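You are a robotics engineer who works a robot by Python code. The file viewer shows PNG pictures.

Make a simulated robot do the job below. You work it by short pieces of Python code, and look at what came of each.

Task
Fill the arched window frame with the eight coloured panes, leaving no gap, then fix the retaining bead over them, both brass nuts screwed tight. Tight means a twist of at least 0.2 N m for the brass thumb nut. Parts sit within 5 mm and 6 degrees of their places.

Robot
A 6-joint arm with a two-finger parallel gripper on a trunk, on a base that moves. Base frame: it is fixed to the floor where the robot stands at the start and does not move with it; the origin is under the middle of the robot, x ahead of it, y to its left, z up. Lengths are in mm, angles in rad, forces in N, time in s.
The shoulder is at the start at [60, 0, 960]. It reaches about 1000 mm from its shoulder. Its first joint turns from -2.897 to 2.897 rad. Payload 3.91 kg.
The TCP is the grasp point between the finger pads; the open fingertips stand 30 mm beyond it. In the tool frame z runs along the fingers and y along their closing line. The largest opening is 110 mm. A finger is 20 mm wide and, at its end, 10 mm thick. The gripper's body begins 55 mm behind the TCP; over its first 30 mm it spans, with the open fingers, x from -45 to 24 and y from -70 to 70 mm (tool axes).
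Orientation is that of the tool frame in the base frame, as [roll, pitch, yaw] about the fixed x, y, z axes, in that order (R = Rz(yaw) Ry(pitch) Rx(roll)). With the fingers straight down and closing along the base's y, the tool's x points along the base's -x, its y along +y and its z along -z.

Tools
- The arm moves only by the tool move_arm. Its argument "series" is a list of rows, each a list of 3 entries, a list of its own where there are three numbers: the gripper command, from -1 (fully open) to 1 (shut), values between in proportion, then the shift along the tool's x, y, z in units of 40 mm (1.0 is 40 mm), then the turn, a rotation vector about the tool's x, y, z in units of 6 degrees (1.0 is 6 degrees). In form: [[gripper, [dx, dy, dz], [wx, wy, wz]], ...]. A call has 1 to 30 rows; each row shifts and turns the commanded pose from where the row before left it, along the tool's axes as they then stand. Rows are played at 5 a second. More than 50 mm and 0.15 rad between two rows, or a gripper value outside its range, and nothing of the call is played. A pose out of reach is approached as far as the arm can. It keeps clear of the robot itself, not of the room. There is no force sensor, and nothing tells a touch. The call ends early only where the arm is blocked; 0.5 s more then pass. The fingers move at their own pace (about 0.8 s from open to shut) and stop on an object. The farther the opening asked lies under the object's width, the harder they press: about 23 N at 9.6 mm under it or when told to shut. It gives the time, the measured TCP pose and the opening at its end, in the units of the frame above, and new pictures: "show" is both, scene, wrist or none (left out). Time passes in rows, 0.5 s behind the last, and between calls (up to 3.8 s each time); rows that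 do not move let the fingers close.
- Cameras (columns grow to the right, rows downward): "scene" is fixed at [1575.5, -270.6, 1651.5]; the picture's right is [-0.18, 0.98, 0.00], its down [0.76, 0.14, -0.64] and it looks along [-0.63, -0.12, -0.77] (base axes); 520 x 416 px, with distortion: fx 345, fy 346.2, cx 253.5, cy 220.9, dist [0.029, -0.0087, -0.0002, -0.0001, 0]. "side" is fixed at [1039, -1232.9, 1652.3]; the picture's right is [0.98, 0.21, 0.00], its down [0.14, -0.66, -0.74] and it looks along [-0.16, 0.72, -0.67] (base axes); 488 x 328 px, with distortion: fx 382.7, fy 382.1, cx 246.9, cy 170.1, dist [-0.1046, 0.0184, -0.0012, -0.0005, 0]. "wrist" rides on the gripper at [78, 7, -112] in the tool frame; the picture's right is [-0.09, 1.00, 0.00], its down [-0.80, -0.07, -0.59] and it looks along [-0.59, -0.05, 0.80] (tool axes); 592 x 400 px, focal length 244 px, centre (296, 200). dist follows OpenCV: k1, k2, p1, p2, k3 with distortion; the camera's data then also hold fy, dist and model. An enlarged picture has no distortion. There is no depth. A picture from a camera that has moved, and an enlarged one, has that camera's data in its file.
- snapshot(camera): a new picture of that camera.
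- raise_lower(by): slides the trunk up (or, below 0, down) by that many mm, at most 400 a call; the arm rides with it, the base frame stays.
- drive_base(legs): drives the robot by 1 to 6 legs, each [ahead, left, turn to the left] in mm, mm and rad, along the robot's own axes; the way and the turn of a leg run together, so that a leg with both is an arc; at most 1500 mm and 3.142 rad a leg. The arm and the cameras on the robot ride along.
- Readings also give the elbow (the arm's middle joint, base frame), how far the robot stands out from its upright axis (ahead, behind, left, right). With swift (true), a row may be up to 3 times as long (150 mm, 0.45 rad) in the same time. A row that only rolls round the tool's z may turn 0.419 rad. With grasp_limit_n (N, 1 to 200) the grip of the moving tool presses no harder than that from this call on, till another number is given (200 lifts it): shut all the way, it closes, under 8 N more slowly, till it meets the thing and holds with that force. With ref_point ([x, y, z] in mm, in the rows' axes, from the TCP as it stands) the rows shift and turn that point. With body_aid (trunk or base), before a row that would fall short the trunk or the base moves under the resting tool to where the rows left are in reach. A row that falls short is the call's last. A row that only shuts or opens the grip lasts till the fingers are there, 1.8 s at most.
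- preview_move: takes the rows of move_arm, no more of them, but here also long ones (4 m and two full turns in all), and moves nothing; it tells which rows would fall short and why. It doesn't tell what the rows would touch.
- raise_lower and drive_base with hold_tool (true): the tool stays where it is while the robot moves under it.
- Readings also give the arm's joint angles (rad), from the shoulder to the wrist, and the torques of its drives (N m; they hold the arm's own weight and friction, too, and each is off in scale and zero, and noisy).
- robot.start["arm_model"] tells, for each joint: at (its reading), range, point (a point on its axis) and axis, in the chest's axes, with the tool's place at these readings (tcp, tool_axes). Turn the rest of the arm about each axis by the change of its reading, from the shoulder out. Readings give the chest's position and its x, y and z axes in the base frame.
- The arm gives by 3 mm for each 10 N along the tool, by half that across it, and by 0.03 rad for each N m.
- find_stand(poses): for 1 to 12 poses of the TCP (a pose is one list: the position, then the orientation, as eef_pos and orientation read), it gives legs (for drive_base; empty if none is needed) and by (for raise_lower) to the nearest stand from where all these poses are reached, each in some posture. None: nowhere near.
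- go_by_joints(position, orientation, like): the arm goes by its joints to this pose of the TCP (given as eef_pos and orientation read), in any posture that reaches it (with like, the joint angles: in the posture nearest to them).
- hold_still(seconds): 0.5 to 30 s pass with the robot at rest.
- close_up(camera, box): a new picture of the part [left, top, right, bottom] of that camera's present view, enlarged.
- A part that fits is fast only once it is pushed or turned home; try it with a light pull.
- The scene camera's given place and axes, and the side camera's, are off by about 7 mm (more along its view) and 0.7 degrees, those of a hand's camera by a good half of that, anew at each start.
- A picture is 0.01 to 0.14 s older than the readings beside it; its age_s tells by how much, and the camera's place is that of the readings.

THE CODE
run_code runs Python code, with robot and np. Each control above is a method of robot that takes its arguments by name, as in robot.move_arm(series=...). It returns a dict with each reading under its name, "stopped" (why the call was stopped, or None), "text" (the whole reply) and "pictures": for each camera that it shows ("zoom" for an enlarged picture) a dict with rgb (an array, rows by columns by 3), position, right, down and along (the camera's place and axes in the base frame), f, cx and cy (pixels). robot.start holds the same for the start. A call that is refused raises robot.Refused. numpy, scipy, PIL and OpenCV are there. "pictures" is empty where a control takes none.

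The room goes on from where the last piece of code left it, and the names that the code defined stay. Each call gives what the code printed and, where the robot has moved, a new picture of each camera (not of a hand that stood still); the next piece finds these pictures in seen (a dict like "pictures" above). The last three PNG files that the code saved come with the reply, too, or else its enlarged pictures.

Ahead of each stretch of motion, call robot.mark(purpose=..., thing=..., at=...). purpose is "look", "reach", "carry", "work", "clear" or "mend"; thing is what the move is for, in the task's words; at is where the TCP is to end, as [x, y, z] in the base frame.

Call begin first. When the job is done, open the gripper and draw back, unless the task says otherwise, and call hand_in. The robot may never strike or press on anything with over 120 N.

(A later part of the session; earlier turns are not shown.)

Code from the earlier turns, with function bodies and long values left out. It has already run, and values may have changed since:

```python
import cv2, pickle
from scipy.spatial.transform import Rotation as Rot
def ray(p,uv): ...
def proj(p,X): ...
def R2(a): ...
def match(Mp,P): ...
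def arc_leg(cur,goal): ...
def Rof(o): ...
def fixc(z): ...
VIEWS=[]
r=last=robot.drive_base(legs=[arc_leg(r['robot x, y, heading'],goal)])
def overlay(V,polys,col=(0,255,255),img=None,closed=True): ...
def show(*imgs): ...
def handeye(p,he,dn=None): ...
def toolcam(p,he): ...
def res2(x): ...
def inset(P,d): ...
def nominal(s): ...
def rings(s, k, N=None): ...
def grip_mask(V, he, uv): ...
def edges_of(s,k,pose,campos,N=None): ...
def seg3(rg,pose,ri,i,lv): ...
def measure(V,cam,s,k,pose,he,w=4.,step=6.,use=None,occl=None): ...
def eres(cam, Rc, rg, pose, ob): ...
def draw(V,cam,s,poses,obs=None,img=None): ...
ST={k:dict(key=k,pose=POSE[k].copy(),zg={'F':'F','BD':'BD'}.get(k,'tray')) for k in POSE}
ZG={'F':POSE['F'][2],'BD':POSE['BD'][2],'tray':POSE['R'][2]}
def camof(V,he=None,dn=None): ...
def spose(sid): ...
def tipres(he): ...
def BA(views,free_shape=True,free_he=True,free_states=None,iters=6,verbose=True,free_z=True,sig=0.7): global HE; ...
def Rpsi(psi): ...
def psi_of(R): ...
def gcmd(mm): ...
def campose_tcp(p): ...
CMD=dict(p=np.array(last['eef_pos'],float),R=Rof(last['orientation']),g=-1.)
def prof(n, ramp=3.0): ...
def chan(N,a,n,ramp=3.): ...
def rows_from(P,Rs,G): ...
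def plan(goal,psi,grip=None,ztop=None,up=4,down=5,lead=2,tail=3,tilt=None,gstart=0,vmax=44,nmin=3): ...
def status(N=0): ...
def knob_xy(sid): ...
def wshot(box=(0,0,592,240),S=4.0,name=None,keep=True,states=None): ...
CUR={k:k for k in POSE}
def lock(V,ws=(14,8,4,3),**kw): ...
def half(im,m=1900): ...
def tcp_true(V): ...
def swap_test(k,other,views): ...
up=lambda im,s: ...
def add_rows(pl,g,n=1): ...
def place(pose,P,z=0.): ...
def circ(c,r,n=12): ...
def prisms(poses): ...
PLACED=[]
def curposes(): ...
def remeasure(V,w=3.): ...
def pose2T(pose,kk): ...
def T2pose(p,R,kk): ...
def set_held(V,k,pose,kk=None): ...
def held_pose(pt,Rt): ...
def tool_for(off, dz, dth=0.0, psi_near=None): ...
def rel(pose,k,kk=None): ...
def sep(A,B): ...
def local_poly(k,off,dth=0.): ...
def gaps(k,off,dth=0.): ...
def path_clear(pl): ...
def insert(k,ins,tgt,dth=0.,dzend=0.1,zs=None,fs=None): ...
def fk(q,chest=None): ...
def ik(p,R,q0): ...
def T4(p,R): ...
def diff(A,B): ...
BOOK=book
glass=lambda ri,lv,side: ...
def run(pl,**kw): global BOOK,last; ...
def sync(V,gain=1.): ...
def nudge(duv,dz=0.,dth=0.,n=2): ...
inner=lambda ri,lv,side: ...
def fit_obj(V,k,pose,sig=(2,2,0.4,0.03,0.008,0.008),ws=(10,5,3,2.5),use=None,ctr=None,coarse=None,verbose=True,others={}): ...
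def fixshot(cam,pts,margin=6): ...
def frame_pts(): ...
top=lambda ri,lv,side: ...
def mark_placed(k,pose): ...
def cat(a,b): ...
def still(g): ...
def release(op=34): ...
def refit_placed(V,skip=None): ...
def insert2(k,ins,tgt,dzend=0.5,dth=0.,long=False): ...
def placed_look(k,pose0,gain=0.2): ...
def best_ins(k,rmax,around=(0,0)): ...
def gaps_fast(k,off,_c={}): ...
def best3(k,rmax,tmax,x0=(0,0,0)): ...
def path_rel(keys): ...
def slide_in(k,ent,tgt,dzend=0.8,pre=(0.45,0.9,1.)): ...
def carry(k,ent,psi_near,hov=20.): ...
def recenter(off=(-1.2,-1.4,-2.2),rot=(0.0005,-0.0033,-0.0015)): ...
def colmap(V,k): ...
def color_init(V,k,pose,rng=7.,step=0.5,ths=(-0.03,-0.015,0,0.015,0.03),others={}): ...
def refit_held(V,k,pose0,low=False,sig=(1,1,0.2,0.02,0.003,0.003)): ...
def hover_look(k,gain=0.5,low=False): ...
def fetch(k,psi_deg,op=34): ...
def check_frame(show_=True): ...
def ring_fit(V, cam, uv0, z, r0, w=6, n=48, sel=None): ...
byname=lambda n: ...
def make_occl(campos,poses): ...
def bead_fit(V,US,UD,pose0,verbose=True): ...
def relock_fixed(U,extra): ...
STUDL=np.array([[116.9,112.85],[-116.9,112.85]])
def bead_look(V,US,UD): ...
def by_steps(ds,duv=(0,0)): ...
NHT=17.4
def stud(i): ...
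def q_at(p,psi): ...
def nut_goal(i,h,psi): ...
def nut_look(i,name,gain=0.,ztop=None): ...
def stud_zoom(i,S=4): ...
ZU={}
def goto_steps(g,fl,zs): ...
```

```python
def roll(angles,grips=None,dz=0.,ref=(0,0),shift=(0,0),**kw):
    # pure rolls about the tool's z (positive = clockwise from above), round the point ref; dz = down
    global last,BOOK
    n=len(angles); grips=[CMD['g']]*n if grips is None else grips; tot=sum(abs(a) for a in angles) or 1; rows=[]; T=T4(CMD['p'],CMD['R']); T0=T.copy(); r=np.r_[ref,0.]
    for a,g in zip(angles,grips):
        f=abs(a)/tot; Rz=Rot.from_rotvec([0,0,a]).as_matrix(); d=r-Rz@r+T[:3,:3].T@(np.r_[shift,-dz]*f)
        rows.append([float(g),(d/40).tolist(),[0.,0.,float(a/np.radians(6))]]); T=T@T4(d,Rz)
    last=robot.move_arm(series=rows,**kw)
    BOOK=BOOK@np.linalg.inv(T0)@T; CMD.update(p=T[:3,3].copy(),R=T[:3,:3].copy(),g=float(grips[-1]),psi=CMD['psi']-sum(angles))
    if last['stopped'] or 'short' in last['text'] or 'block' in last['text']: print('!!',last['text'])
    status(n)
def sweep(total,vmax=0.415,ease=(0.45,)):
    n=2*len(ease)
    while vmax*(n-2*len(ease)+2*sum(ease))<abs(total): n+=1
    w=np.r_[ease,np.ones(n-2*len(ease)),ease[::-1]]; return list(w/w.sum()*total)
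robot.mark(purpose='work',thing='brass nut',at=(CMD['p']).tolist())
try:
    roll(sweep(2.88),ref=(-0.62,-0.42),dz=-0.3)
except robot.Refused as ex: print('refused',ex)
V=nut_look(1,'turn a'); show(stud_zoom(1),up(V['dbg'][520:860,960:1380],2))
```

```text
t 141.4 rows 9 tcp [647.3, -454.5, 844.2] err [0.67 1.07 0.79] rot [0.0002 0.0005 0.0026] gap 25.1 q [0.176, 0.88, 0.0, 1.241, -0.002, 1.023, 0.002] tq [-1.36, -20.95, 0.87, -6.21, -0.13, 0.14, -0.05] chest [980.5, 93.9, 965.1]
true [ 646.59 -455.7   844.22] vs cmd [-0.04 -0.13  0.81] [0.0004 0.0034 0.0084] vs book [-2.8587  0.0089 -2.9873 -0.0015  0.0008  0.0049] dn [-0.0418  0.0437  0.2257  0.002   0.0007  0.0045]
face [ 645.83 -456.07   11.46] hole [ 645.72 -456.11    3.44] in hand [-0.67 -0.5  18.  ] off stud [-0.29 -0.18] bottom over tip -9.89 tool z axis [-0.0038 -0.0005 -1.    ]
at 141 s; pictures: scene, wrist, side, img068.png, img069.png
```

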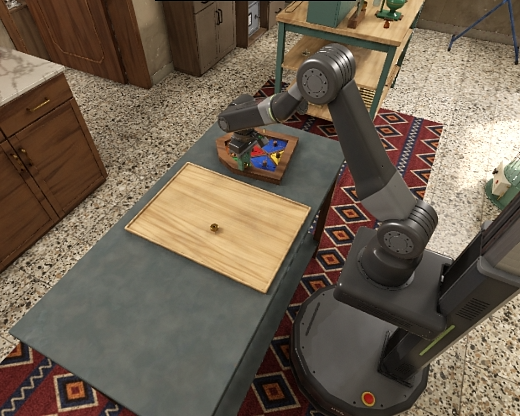

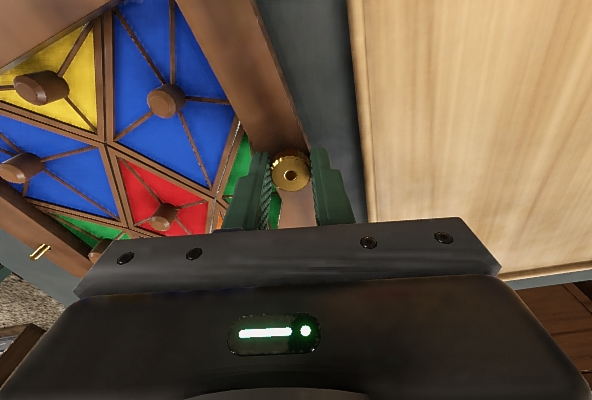

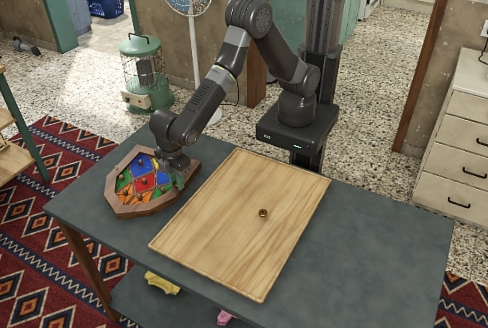

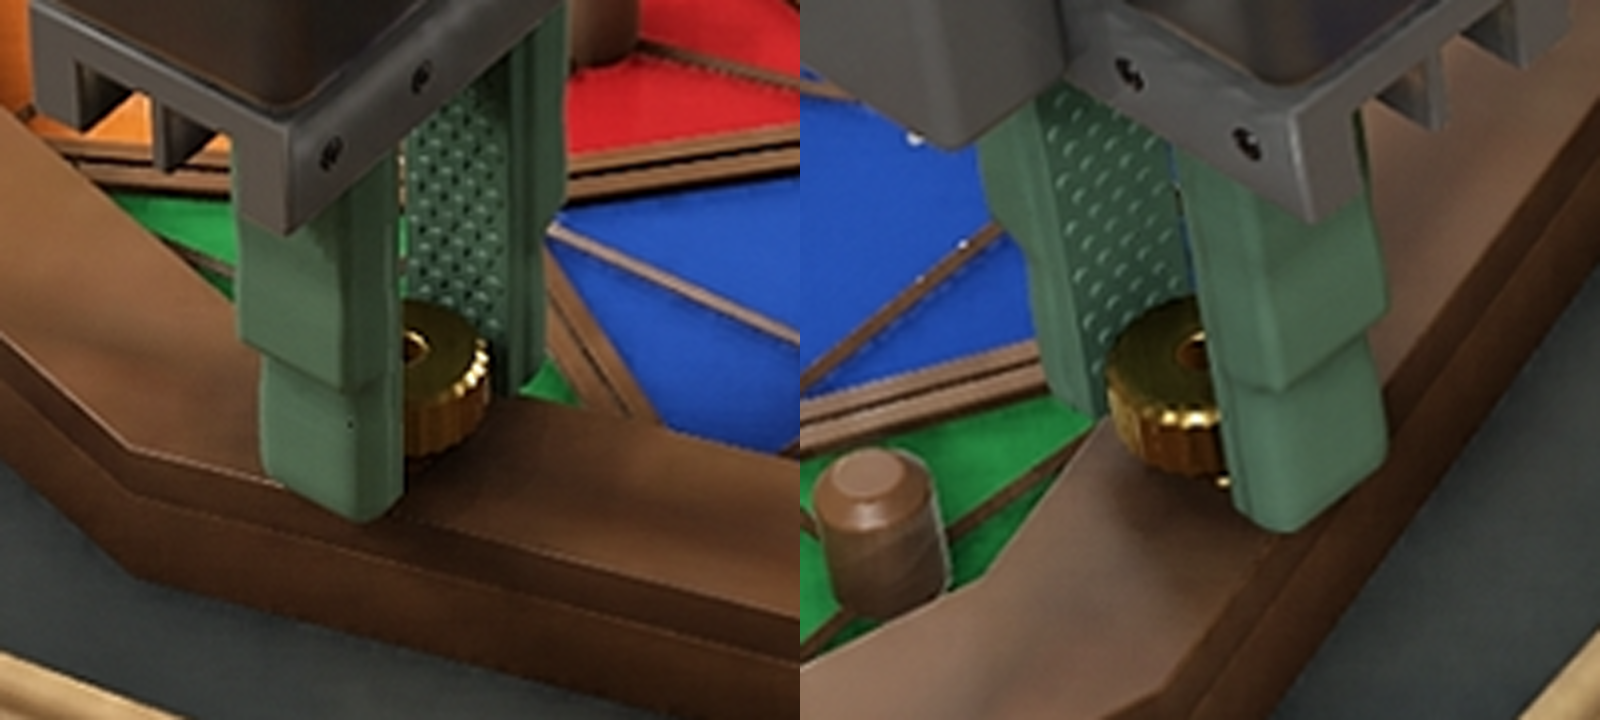

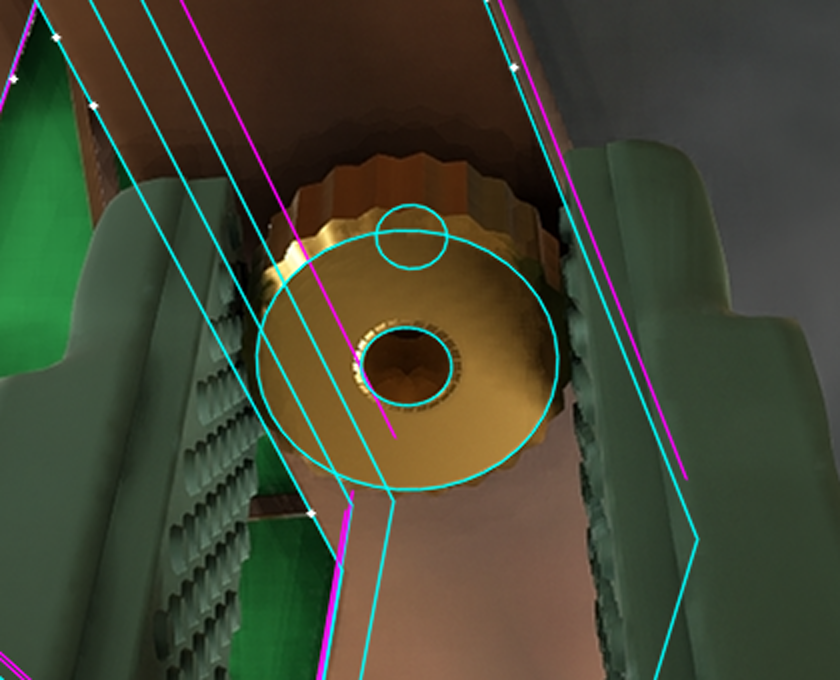

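```python
roll(sweep(2.9),ref=(-0.62,-0.42),dz=-0.2)
V=nut_look(1,'turn b')
def nut_height(i,V):
    # top of the nut where the wrist ray meets the stud's axis
    c=camof(V); pt,Rt=tcp_true(V); best=None
    s=stud(i); zs=s[2]+np.arange(2,10,0.5); img=V['rgb'].astype(np.float32).mean(2); a=np.arange(24)*2*np.pi/24; sc=[]
    for z in zs:
        f=lambda r_: cv2.remap(img,*[u.astype(np.float32)[None] for u in proj(c,np.c_[s[0]+r_*np.cos(a),s[1]+r_*np.sin(a),np.full(24,z)]).T],cv2.INTER_LINEAR).mean()
        sc.append(f(4.2)-f(2.6))
    z=zs[np.argmax(sc)]; uv=proj(c,np.r_[s[:2],z])[0]
    x,e=ring_fit(V,c,uv,z,11.5,w=6,sel=lambda u:u[1]<uv[1]+15); uvc=proj(c,np.r_[x[:2],z])[0]; o,d=ray(c,uvc); t=(s[:2]-o[:2])@d[:2]/(d[:2]@d[:2]); X=o+t*d
    gap=X[2]-NHT-(ZG['F']+10); print('nut over bead',round(gap,2),'side miss',np.linalg.norm(X[:2]-s[:2]).round(2),'r',round(x[2]*(o[2]-X[2])/(o[2]-z),2),'in hand',(Rt.T@(X-pt)).round(2)); return gap
nut_height(1,V)
for V_ in VIEWS[-3:-1]: nut_height(1,V_)
show(stud_zoom(1))
```

```text
t 143.6 rows 9 tcp [645.6, -458.1, 844.1] err [ 0.17 -1.65  0.49] rot [ 0.0001 -0.004   0.0036] gap 25.1 q [0.178, 0.885, 0.0, 1.232, 0.003, 1.03, 2.894] tq [-1.75, -21.43, 0.78, -6.87, -0.39, -0.26, 0.0] chest [980.5, 93.9, 965.1]
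true [ 645.34 -456.19  843.67] vs cmd [-0.09  0.26  0.06] [-0.0003 -0.0047  0.0093] vs book [-2.9122  0.4092 -3.7394 -0.0021 -0.0072  0.0058] dn [-0.5133  0.6115  0.0608  0.0007  0.0018  0.004 ]
face [ 646.01 -455.6    11.47] hole [ 646.04 -455.7     3.33] in hand [-0.67 -0.48 18.  ] off stud [-0.05  0.27] bottom over tip -10.44 tool z axis [ 0.0042 -0.0011 -1.    ]
nut over bead 3.16 side miss 0.16 r 11.45 in hand [-0.44 -0.43 17.5 ]
nut over bead 3.57 side miss 0.22 r 11.44 in hand [-0.54 -0.42 17.91]
nut over bead 3.63 side miss 0.12 r 11.41 in hand [-0.37 -0.43 17.58]
at 144 s; pictures: scene, wrist, side, img070.png
```

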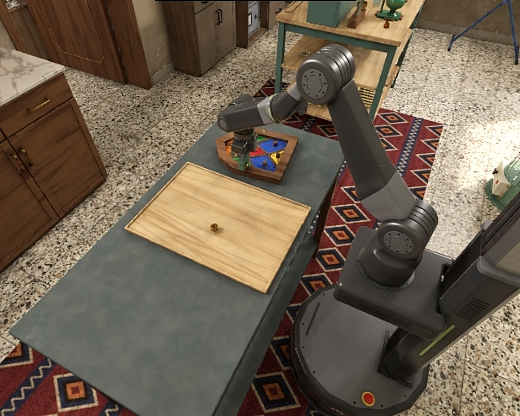

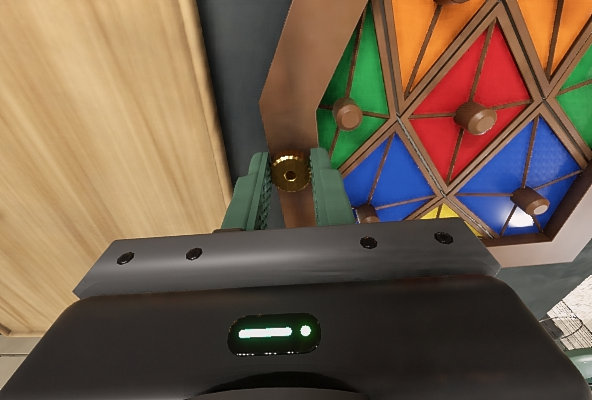

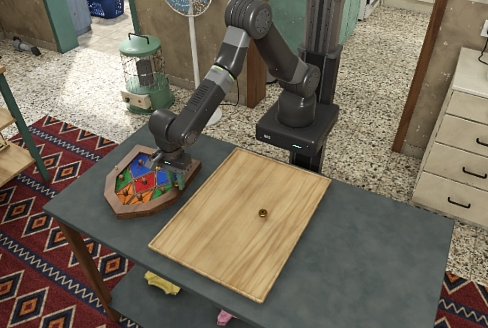

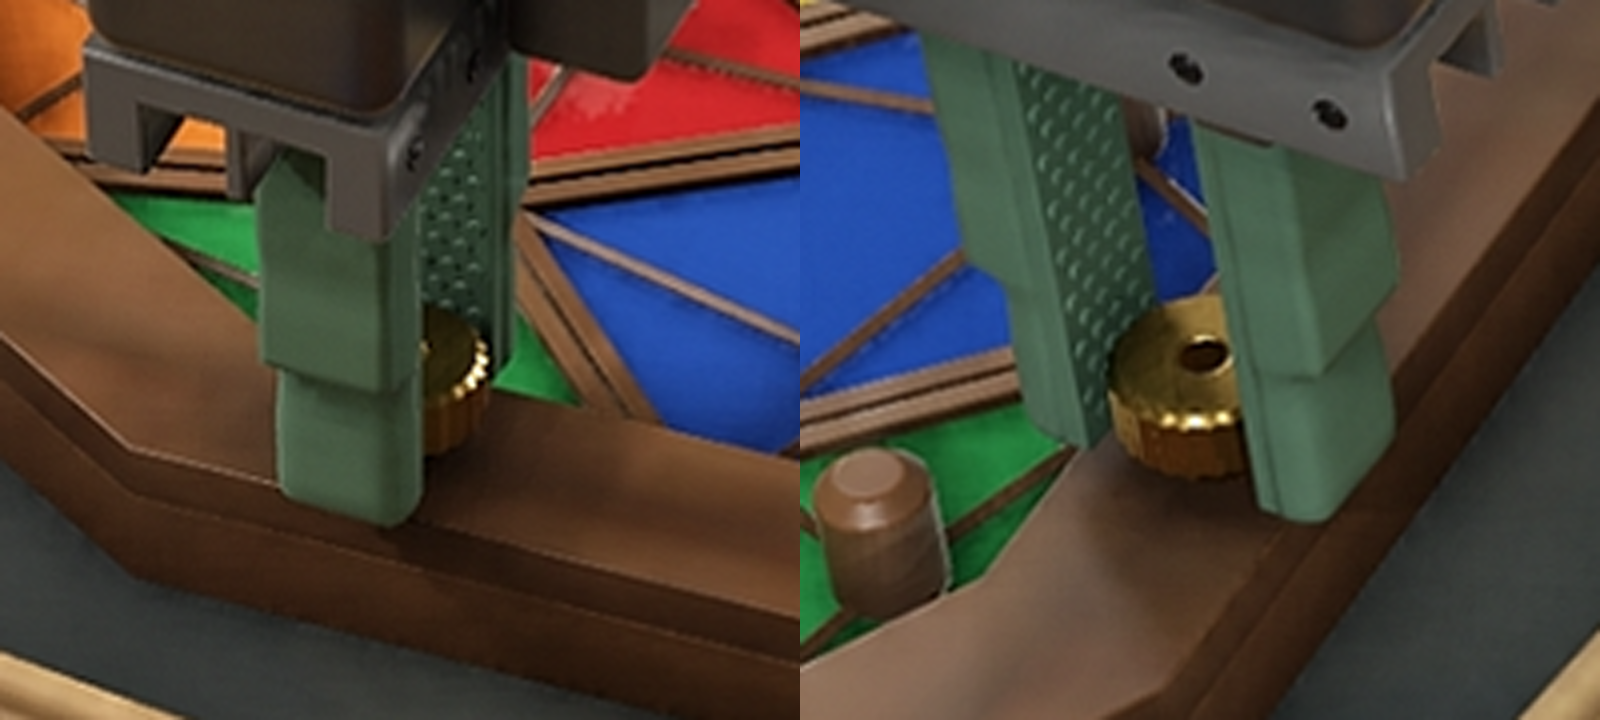

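```python
def regrip(i,back=5.78,dz=0.,center=None):
    sw=sweep(-back); go=gcmd(34)
    sh=(0,0) if center is None else tuple(np.array(center)-CMD['p'][:2])
    roll([0.]+sw+[0.],[go]*(len(sw)+1)+[1.],dz=dz,ref=(0,-0.2),shift=sh)
def after(i,name):
    V=wshot((0,0,592,240),4,name,states=[CUR[j] for j in PLACED]+['BD@f']); lock(V); sync(V,0.); nut_height(i,V); return V
regrip(1,center=(646.0,-456.1),dz=-0.3)
V=after(1,'regrip1')
roll(sweep(5.78),ref=(0,-0.2),dz=0.95)
V=after(1,'stroke2'); show(stud_zoom(1))
```

```text
t 148.3 rows 18 tcp [645.1, -456.3, 843.6] err [-0.95 -0.29 -0.31] rot [0.0026 0.0015 0.0018] gap 24.6 q [0.175, 0.883, 0.0, 1.239, -0.003, 1.023, -2.88] tq [-0.98, -22.25, 0.82, -9.08, -0.61, -0.62, -0.07] chest [980.6, 94.1, 965.0]
true [ 646.44 -454.7   842.48] vs cmd [ 0.4   1.32 -1.43] [0.002  0.0024 0.0081] vs book [-2.4222  1.4619 -5.2276  0.0001 -0.0001  0.0046] dn [ 0.5593  1.9585  0.1832 -0.0001  0.001   0.0025]
nut over bead 2.56 side miss 0.13 r 11.45 in hand [ 1.13 -0.44 16.91]
t 151.9 rows 16 tcp [646.4, -456.4, 842.5] err [ 0.4  -0.3  -0.46] rot [ 0.0025 -0.0025  0.0026] gap 23.7 q [0.176, 0.887, 0.0, 1.234, 0.002, 1.028, 2.899] tq [-1.89, -22.29, 0.92, -7.22, -0.14, -0.02, -0.03] chest [980.3, 93.7, 965.0]
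true [ 645.47 -455.74  841.79] vs cmd [-0.53  0.36 -1.17] [ 0.0027 -0.004   0.0068] vs book [-3.3441  0.5032 -4.9718  0.0008 -0.0065  0.0032] dn [ 0.3202  0.3852 -0.3308 -0.0003  0.0006  0.0036]
nut over bead 2.71 side miss 0.21 r 11.74 in hand [ 0.06 -0.36 16.07]
at 152 s; pictures: scene, wrist, side, img071.png
```

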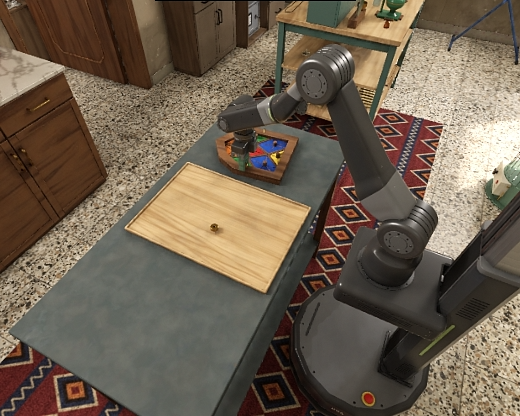

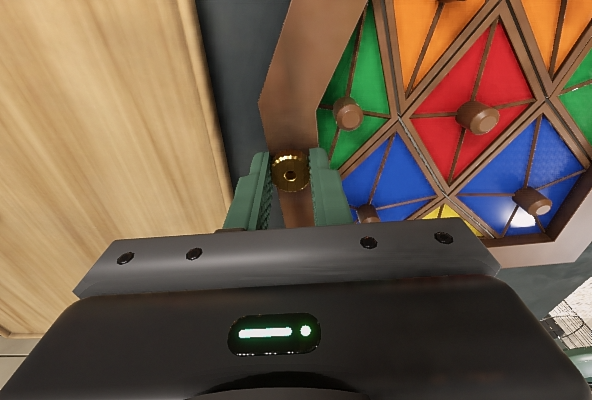

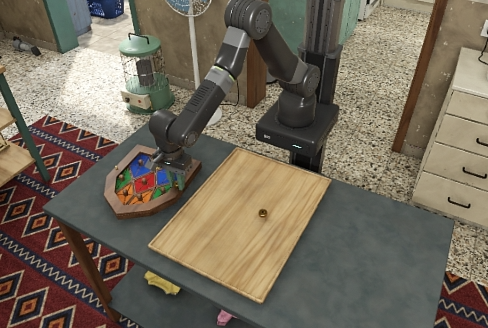

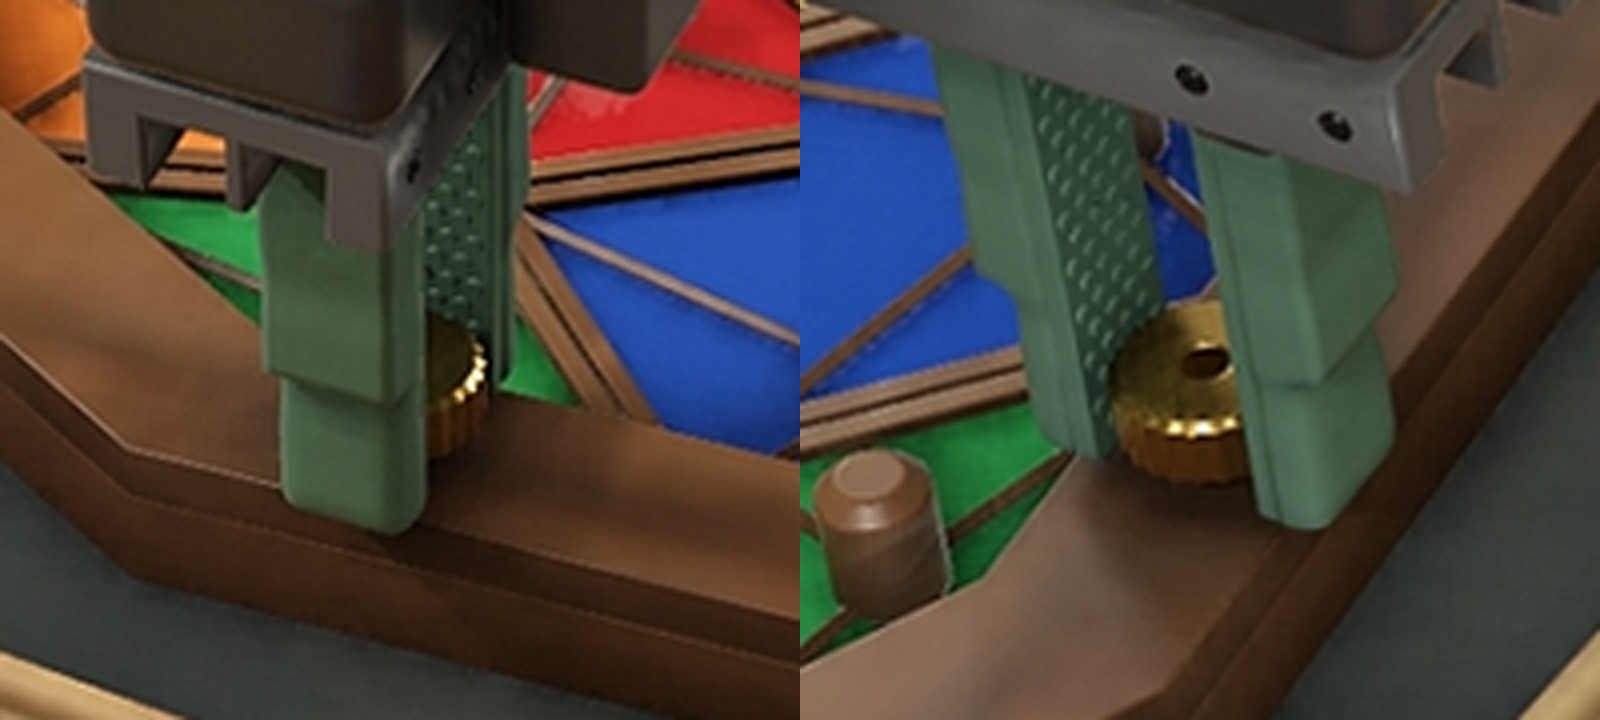

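```python
def bore_height(U,i,zr=(2,10)):
    c=camof(U); s=stud(i); img=U['rgb'].astype(np.float32).mean(2); a=np.arange(32)*2*np.pi/32; zs=s[2]+np.arange(*zr,0.05); best=(-1e9,)
    side=np.cross([0,0,1.],s-c['position']); side/=np.linalg.norm(side)
    for z in zs:
        for m in np.arange(-0.6,0.61,0.15):
            p=s+m*side; f=lambda r_: cv2.remap(img,*[u.astype(np.float32)[None] for u in proj(c,np.c_[p[0]+r_*np.cos(a),p[1]+r_*np.sin(a),np.full(32,z)]).T],cv2.INTER_LINEAR)[0]
            o,n=f(3.75),f(2.95); sc=np.clip((o-n)/(o+n+10),-0.3,0.3).mean()
            if sc>best[0]: best=(sc,z,m)
    return round(best[1]-NHT-ZG['F']-10,2),round(float(best[0]),2),round(best[2],2)
print('side',bore_height(ZU['side'],1))
for V_ in VIEWS[-6:]: print(V_['name'],bore_height(V_,1),'tcp z',tcp_true(V_)[0][2].round(2))
show(np.hstack([up(V_['rgb'][560:800,1040:1290],2.5) for V_ in VIEWS[-3:]]))
```

```text
side (np.float64(0.8), 0.24, np.float64(-0.15))
set nut0 c (np.float64(3.3), 0.21, np.float64(0.15)) tcp z 844.48
set nut0 d (np.float64(3.3), 0.21, np.float64(0.15)) tcp z 844.49
turn a (np.float64(3.8), 0.29, np.float64(-0.3)) tcp z 844.22
turn b (np.float64(2.9), 0.28, np.float64(0.0)) tcp z 843.67
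regrip1 (np.float64(2.25), 0.24, np.float64(0.15)) tcp z 842.48
stroke2 (np.float64(2.1), 0.29, np.float64(0.0)) tcp z 841.79
at 152 s; pictures: img072.png
```

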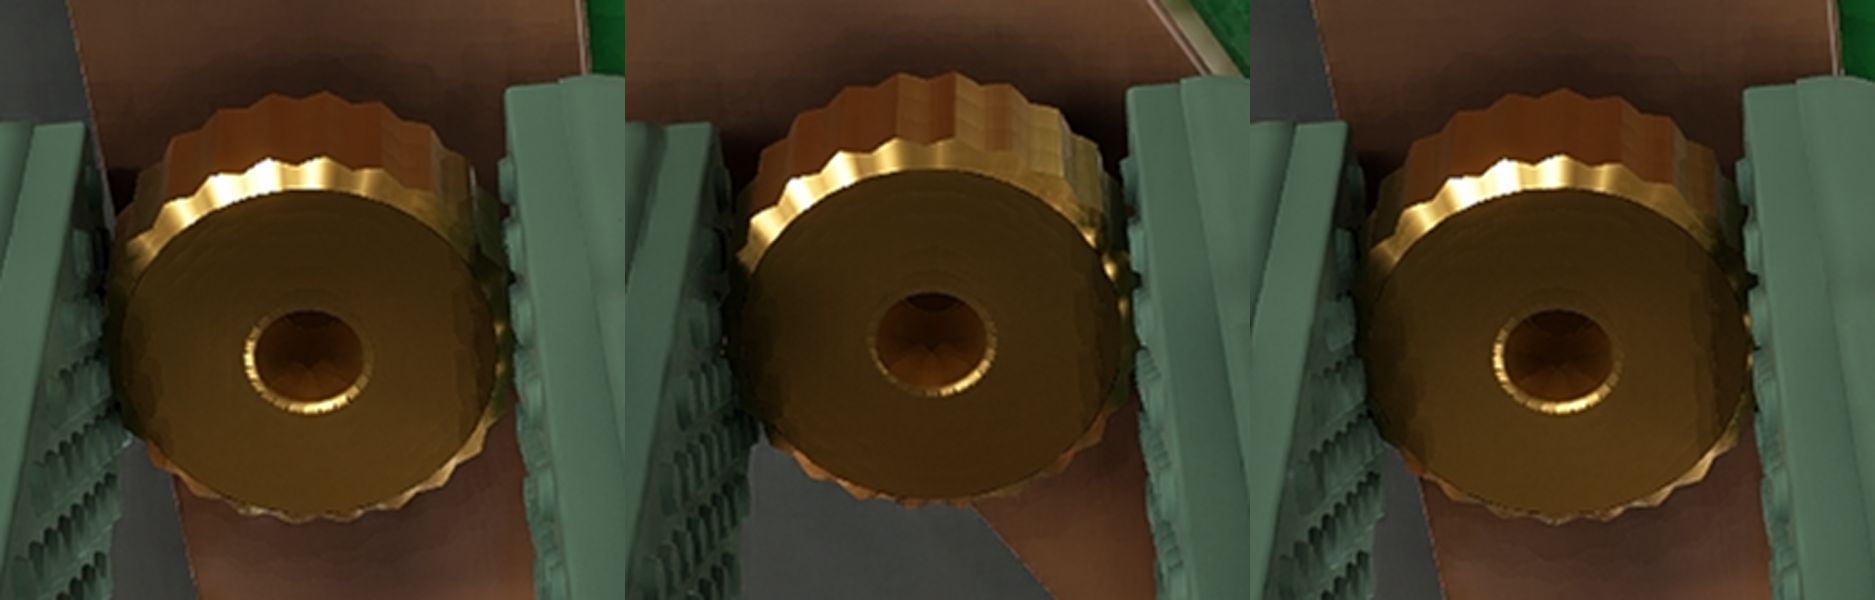

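```python
regrip(1,center=(645.9,-456.6),dz=-0.5)
def turn_until(total,parts,thr=0.16):
    for k in range(parts):
        roll(sweep(total/parts),ref=(0,-0.2),dz=total/parts/(2*np.pi))
        if abs(last['joint torques'][6])>thr: return True
    return False
tight=turn_until(5.78,2)
V=after(1,'stroke3'); print(bore_height(V,1)); im=stud_zoom(1); print(bore_height(ZU['side'],1,(-1,8))); show(im)
```

```text
t 156.6 rows 18 tcp [647.9, -457.8, 840.8] err [ 1.95 -1.29 -2.66] rot [ 0.0034 -0.0006  0.0028] gap 24.8 q [0.175, 0.887, 0.0, 1.237, -0.003, 1.025, -2.876] tq [-1.66, -21.93, 0.91, -8.48, -0.41, -0.36, -0.06] chest [980.5, 94.0, 965.0]
t 158.8 rows 9 tcp [645.8, -456.7, 841.4] err [-0.47  0.04 -1.6 ] rot [-0.0011  0.0023  0.0026] gap 24.8 q [0.175, 0.885, 0.0, 1.237, -0.002, 1.018, 0.012] tq [-0.66, -22.15, 0.92, -5.92, -0.46, 0.62, -0.01] chest [980.2, 93.3, 965.0]
t 161.0 rows 9 tcp [647.4, -457.4, 840.0] err [ 1.5  -0.8  -2.54] rot [ 0.0054 -0.0031 -0.0044] gap 23.3 q [0.175, 0.89, 0.0, 1.234, -0.002, 1.025, 2.908] tq [-2.02, -22.07, 0.82, -7.25, -0.25, 0.0, 0.01] chest [980.2, 93.6, 965.0]
true [ 645.5  -456.38  840.19] vs cmd [-0.4   0.22 -2.36] [ 0.0039 -0.0006  0.0023] vs book [-3.2188  0.3635 -6.1537  0.002  -0.0031 -0.0012] dn [-0.0128  0.9188 -0.3414  0.0005  0.0004  0.0037]
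nut over bead 1.67 side miss 0.12 r 11.77 in hand [-0.55 -0.35 15.5 ]
(np.float64(1.0), 0.29, np.float64(-0.15))
(np.float64(-0.6), 0.22, np.float64(-0.15))
at 161 s; pictures: scene, wrist, side, img073.png
```

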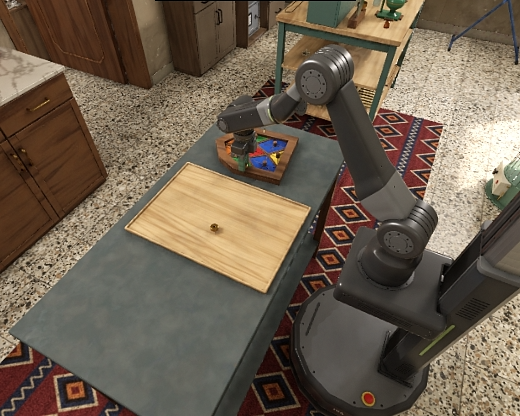

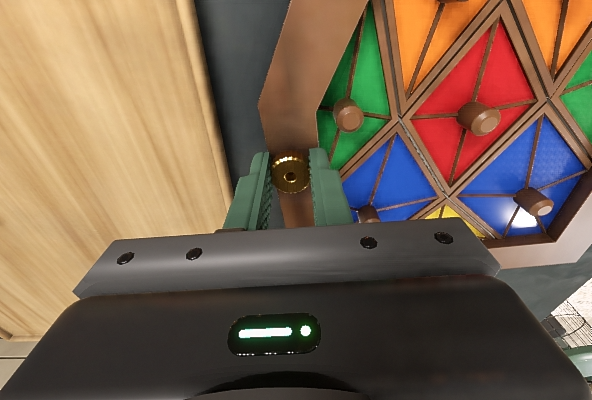

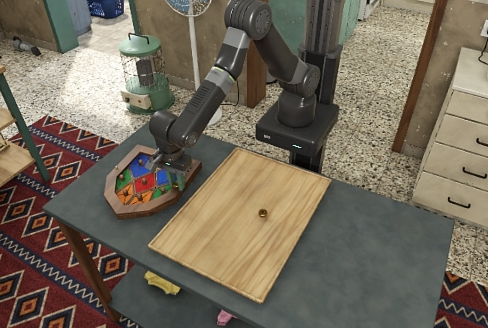

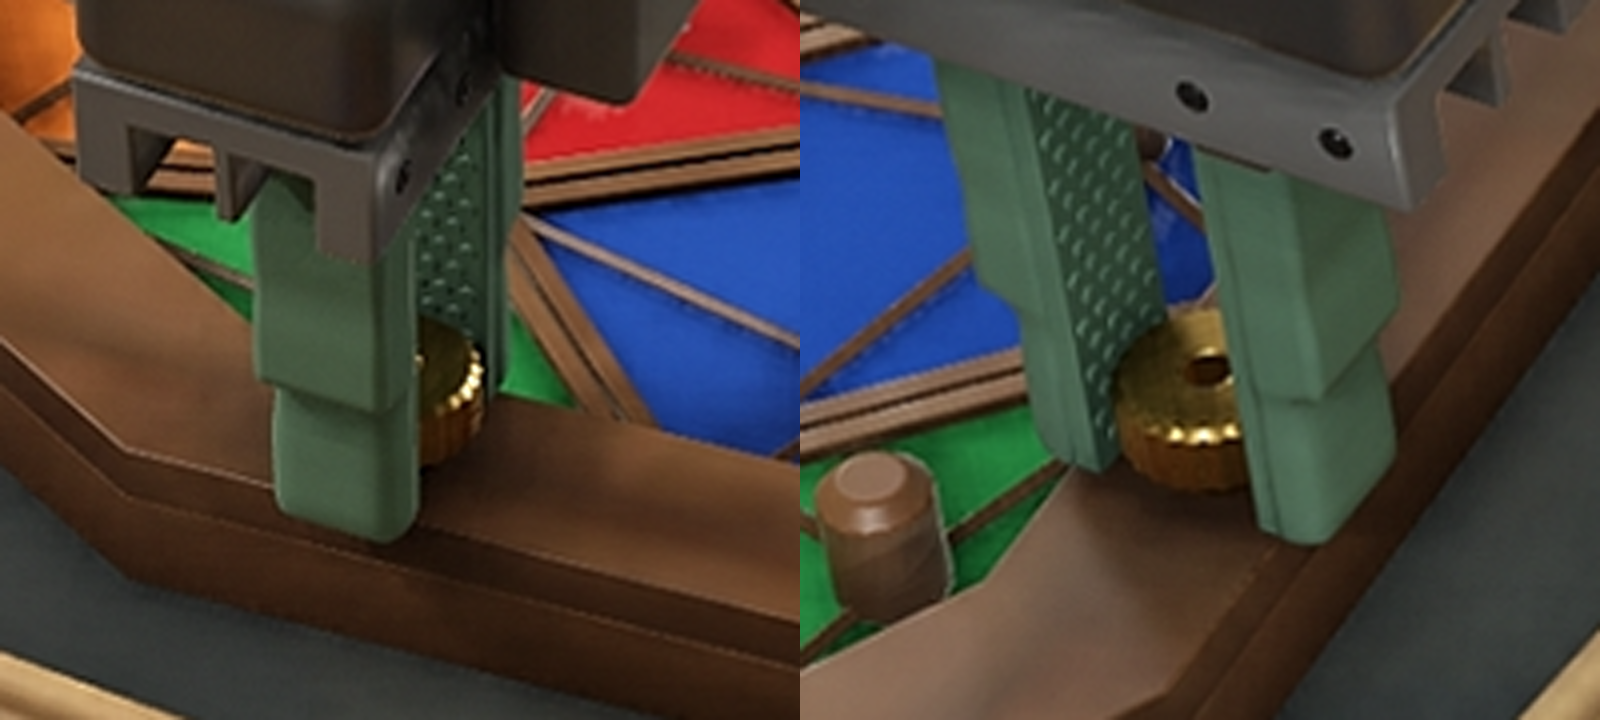

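```python
def frame_shift():
    US=fixshot('scene',frame_pts()); UD=fixshot('side',frame_pts()); out=[]
    for U in (US,UD):
        c=camof(U); pb=spose('BD@f'); p,ob=fit_obj(U,'BD',pb,sig=(3,3,0.001,0.03,1e-5,1e-5),ws=(6,3,2),use=lambda ri,lv,side: lv==0,ctr=np.array([0,112.85]),verbose=False)
        d=[(place(p,q)-place(pb,q))[0,:2].round(2) for q in STUDL]; print(U['name'],'shift at studs',d,'turn',round(p[3]-pb[3],4)); out.append(p)
    return US,UD,out
US,UD,_=frame_shift()
for V_ in VIEWS[-7:]: print(V_['name'],V_['dn'].round(4))
show(up(US['rgb'],2),up(UD['rgb'],2))
```

```text
scene shift at studs [array([1.18, 0.29]), array([ 1.01, -0.7 ])] turn -0.0043
side shift at studs [array([ 0.91, -0.05]), array([ 0.76, -0.95])] turn -0.0039
set nut0 c [ 0.6174  0.8145 -0.242  -0.002   0.0021 -0.0013]
set nut0 d [ 0.6528  0.6901 -0.2554 -0.0019  0.002  -0.0001]
turn a [-0.0418  0.0437  0.2257  0.002   0.0007  0.0045]
turn b [-0.5133  0.6115  0.0608  0.0007  0.0018  0.004 ]
regrip1 [ 0.5593  1.9585  0.1832 -0.0001  0.001   0.0025]
stroke2 [ 0.3202  0.3852 -0.3308 -0.0003  0.0006  0.0036]
stroke3 [-0.0128  0.9188 -0.3414  0.0005  0.0004  0.0037]
at 161 s; pictures: img074.png, img075.png
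```

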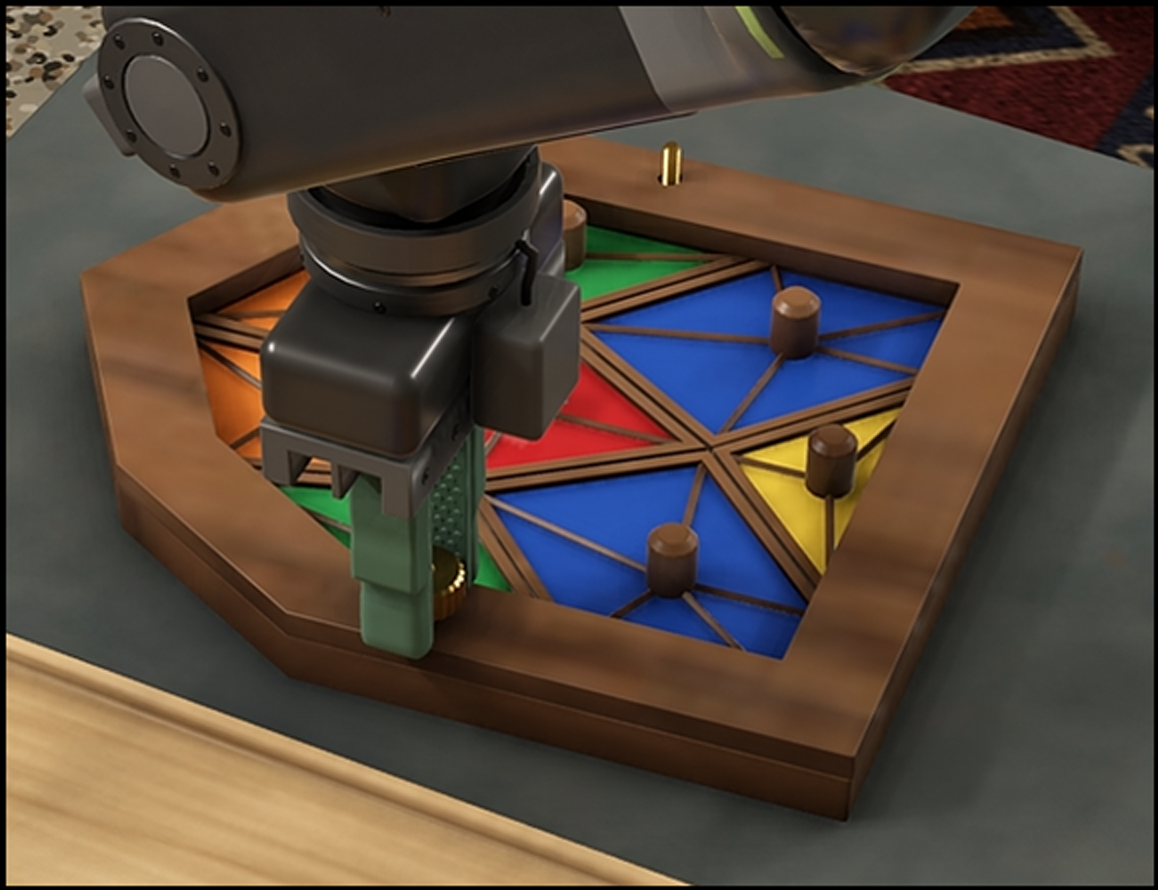

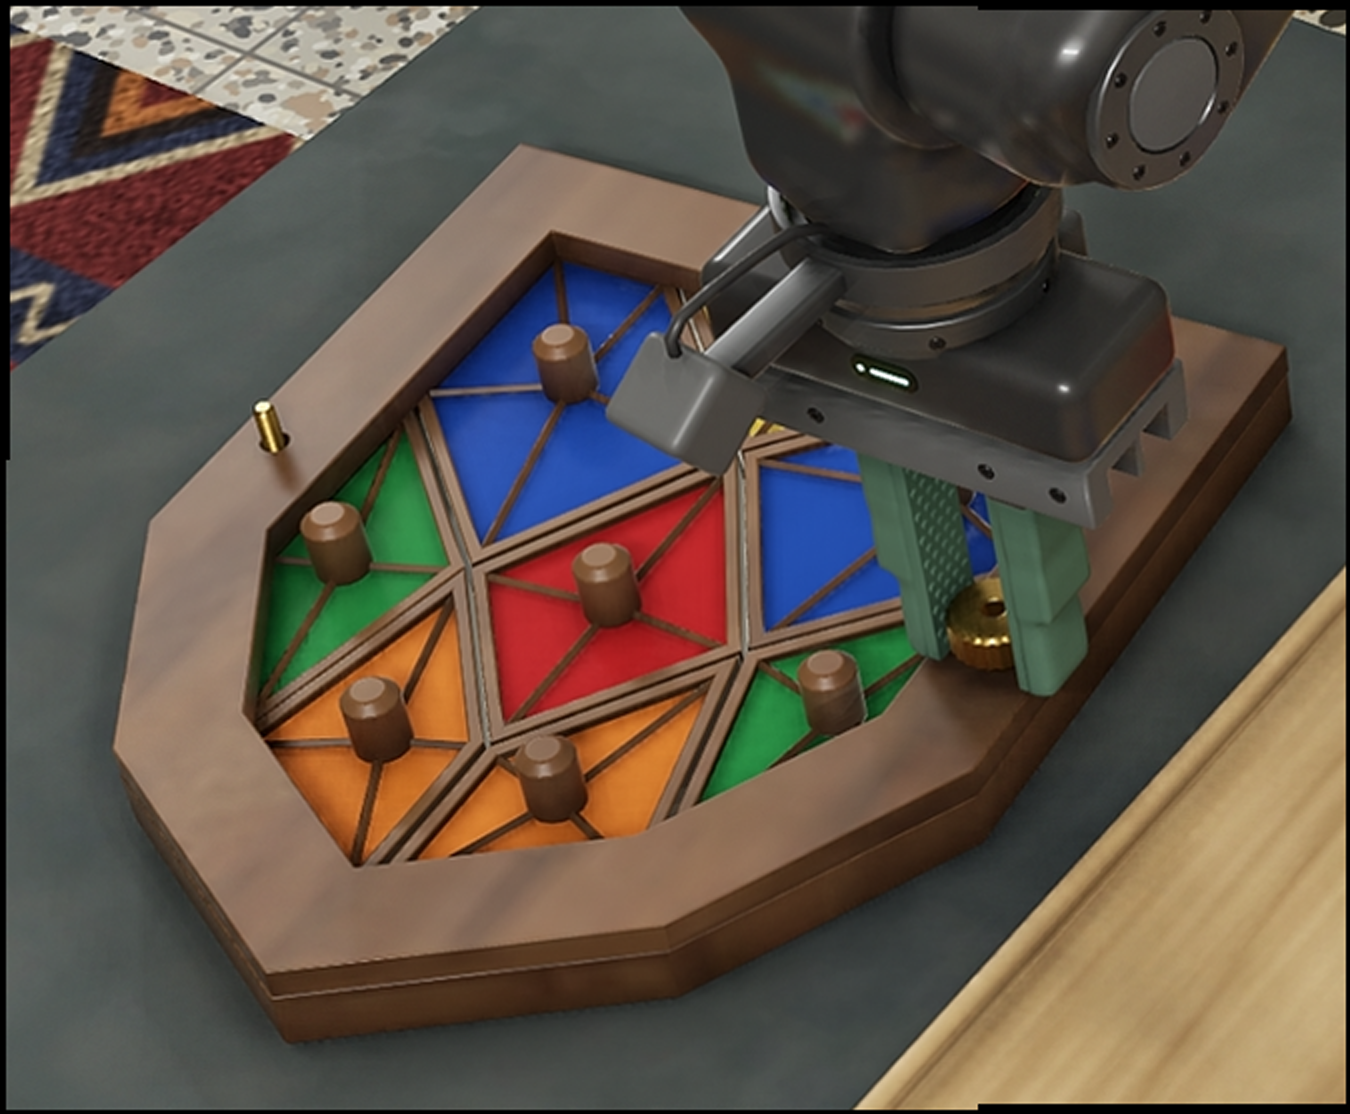

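```python
def move_frame(dstud1,dth):
    c=stud(1)[:2].copy()
    for k,s in CUR.items():
        p=spose(s).copy(); p[:2]=R2(dth)@(p[:2]-c)+c+dstud1; p[3]+=dth
        sid=k+'@'+str(len(ST)); ST[sid]=dict(ST[s],pose=p); CUR[k]=sid
def stud(i): return place(spose(CUR['F']),STUDL[i],23.1)[0]
def after(i,name):
    V=wshot((0,0,592,240),4,name,states=[CUR[j] for j in PLACED]+[CUR['BD']]); lock(V); sync(V,0.); print('tcp off stud',(tcp_true(V)[0]-stud(i)).round(2),'nut over bead',bore_height(V,i,(1,10))); return V
def frame_shift(apply=False):
    US=fixshot('scene',frame_pts()); UD=fixshot('side',frame_pts()); out=[]; pb=spose(CUR['BD'])
    for U in (US,UD):
        p,ob=fit_obj(U,'BD',pb,sig=(3,3,0.001,0.03,1e-5,1e-5),ws=(6,3,2),use=lambda ri,lv,side: lv==0,ctr=np.array([0,112.85]),verbose=False)
        d=[(place(p,q)-place(pb,q))[0,:2].round(2) for q in STUDL]; print(U['name'],'shift at studs',d,'turn',round(p[3]-pb[3],4),len(ob)); out.append(np.r_[d[1],p[3]-pb[3]])
    m=np.mean(out,0)
    if apply: move_frame(m[:2],m[2])
    return US,UD
move_frame(np.array([0.8,-0.85]),-0.004)
sw=sweep(-5.78); roll([0.]+sw,[gcmd(34)]*(len(sw)+1),dz=-1.0,ref=(0,-0.2),shift=(-0.3,0.2))
V=after(1,'back3'); show(up(V['rgb'][520:860,940:1400],2.5))
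```

```text
t 165.4 rows 17 tcp [647.6, -456.0, 841.6] err [ 1.95  0.31 -1.94] rot [ 0.0063 -0.0018  0.0048] gap 34.3 q [0.175, 0.887, 0.0, 1.236, -0.002, 1.028, -2.878] tq [-0.76, -22.84, 0.86, -7.61, -0.86, -0.07, 0.01] chest [980.5, 93.6, 965.0]
true [ 646.94 -456.1   841.42] vs cmd [ 1.3   0.21 -2.12] [0.0041 0.0011 0.0049] vs book [-1.525   0.3595 -5.9156  0.0023 -0.0015  0.0014] dn [-0.9678  0.2911  0.0253 -0.0018  0.0036  0.0011]
tcp off stud [ 0.07  0.67 22.71] nut over bead (np.float64(0.45), 0.29, np.float64(0.15))
at 165 s; pictures: scene, wrist, side, img076.png
```

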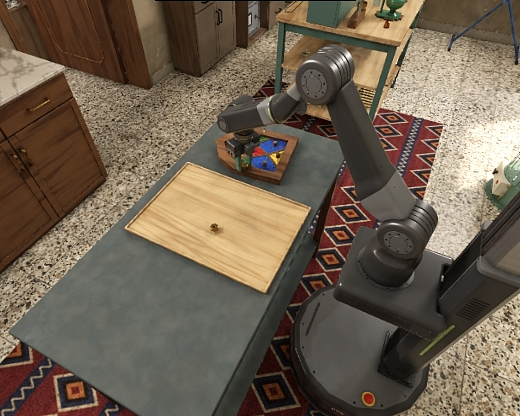

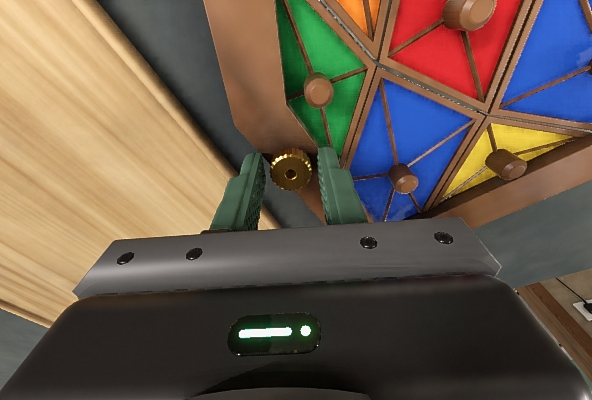

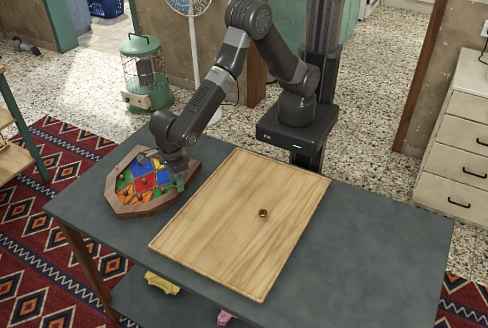

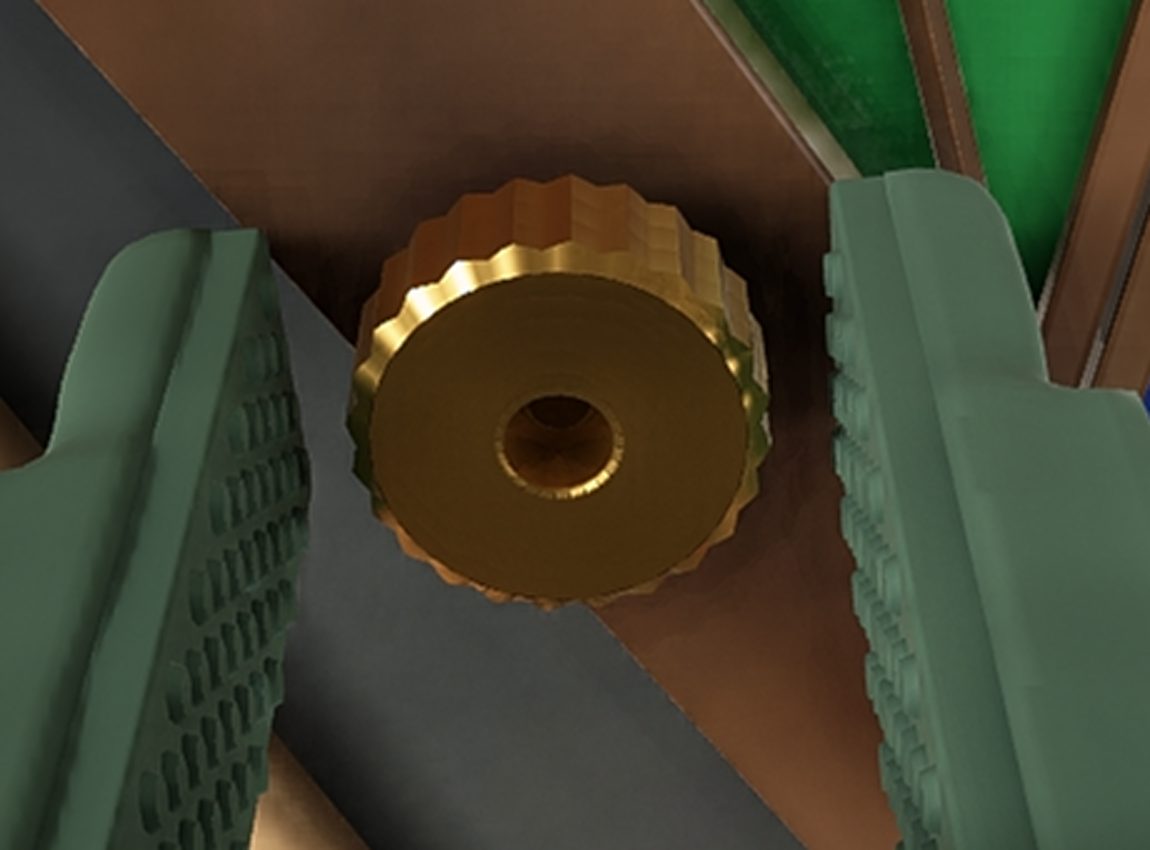

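```python
roll([0.],[1.],grasp_limit_n=9)
roll(sweep(1.9),ref=(0,-0.2),dz=0.3,shift=(0,-0.2))
V=after(1,'snug a'); frame_shift(); show(up(V['rgb'][520:860,940:1400],2.5))
```

```text
t 166.4 rows 1 tcp [647.2, -456.5, 841.2] err [ 1.55 -0.19 -2.34] rot [0.0033 0.0008 0.0048] gap 25.5 q [0.175, 0.887, 0.0, 1.237, -0.005, 1.023, -2.876] tq [-1.91, -22.43, 0.73, -6.86, -0.45, 0.01, 0.01] chest [980.3, 93.7, 965.1]
t 168.7 rows 6 tcp [647.2, -457.3, 840.3] err [ 1.23 -0.75 -2.94] rot [-0.0006 -0.002   0.0086] gap 23.7 q [0.175, 0.887, 0.0, 1.236, -0.002, 1.021, -0.983] tq [-0.65, -25.83, 0.85, -9.64, -1.13, -0.43, -0.05] chest [980.5, 93.6, 965.0]
true [ 647.55 -456.76  841.11] vs cmd [ 1.58 -0.21 -2.13] [0.0007 0.0018 0.0119] vs book [-1.2451 -0.0697 -5.9278 -0.0011 -0.0008  0.0084] dn [ 0.501   0.758  -0.7243  0.0001 -0.0004  0.0017]
tcp off stud [ 0.67  0.   22.4 ] nut over bead (np.float64(-0.35), 0.3, np.float64(0.0))
scene shift at studs [array([0.27, 0.22]), array([0.27, 0.19])] turn -0.0001 330
side shift at studs [array([ 0.01, -0.05]), array([-0.01, -0.15])] turn -0.0004 332
at 169 s; pictures: scene, wrist, side, img077.png
```

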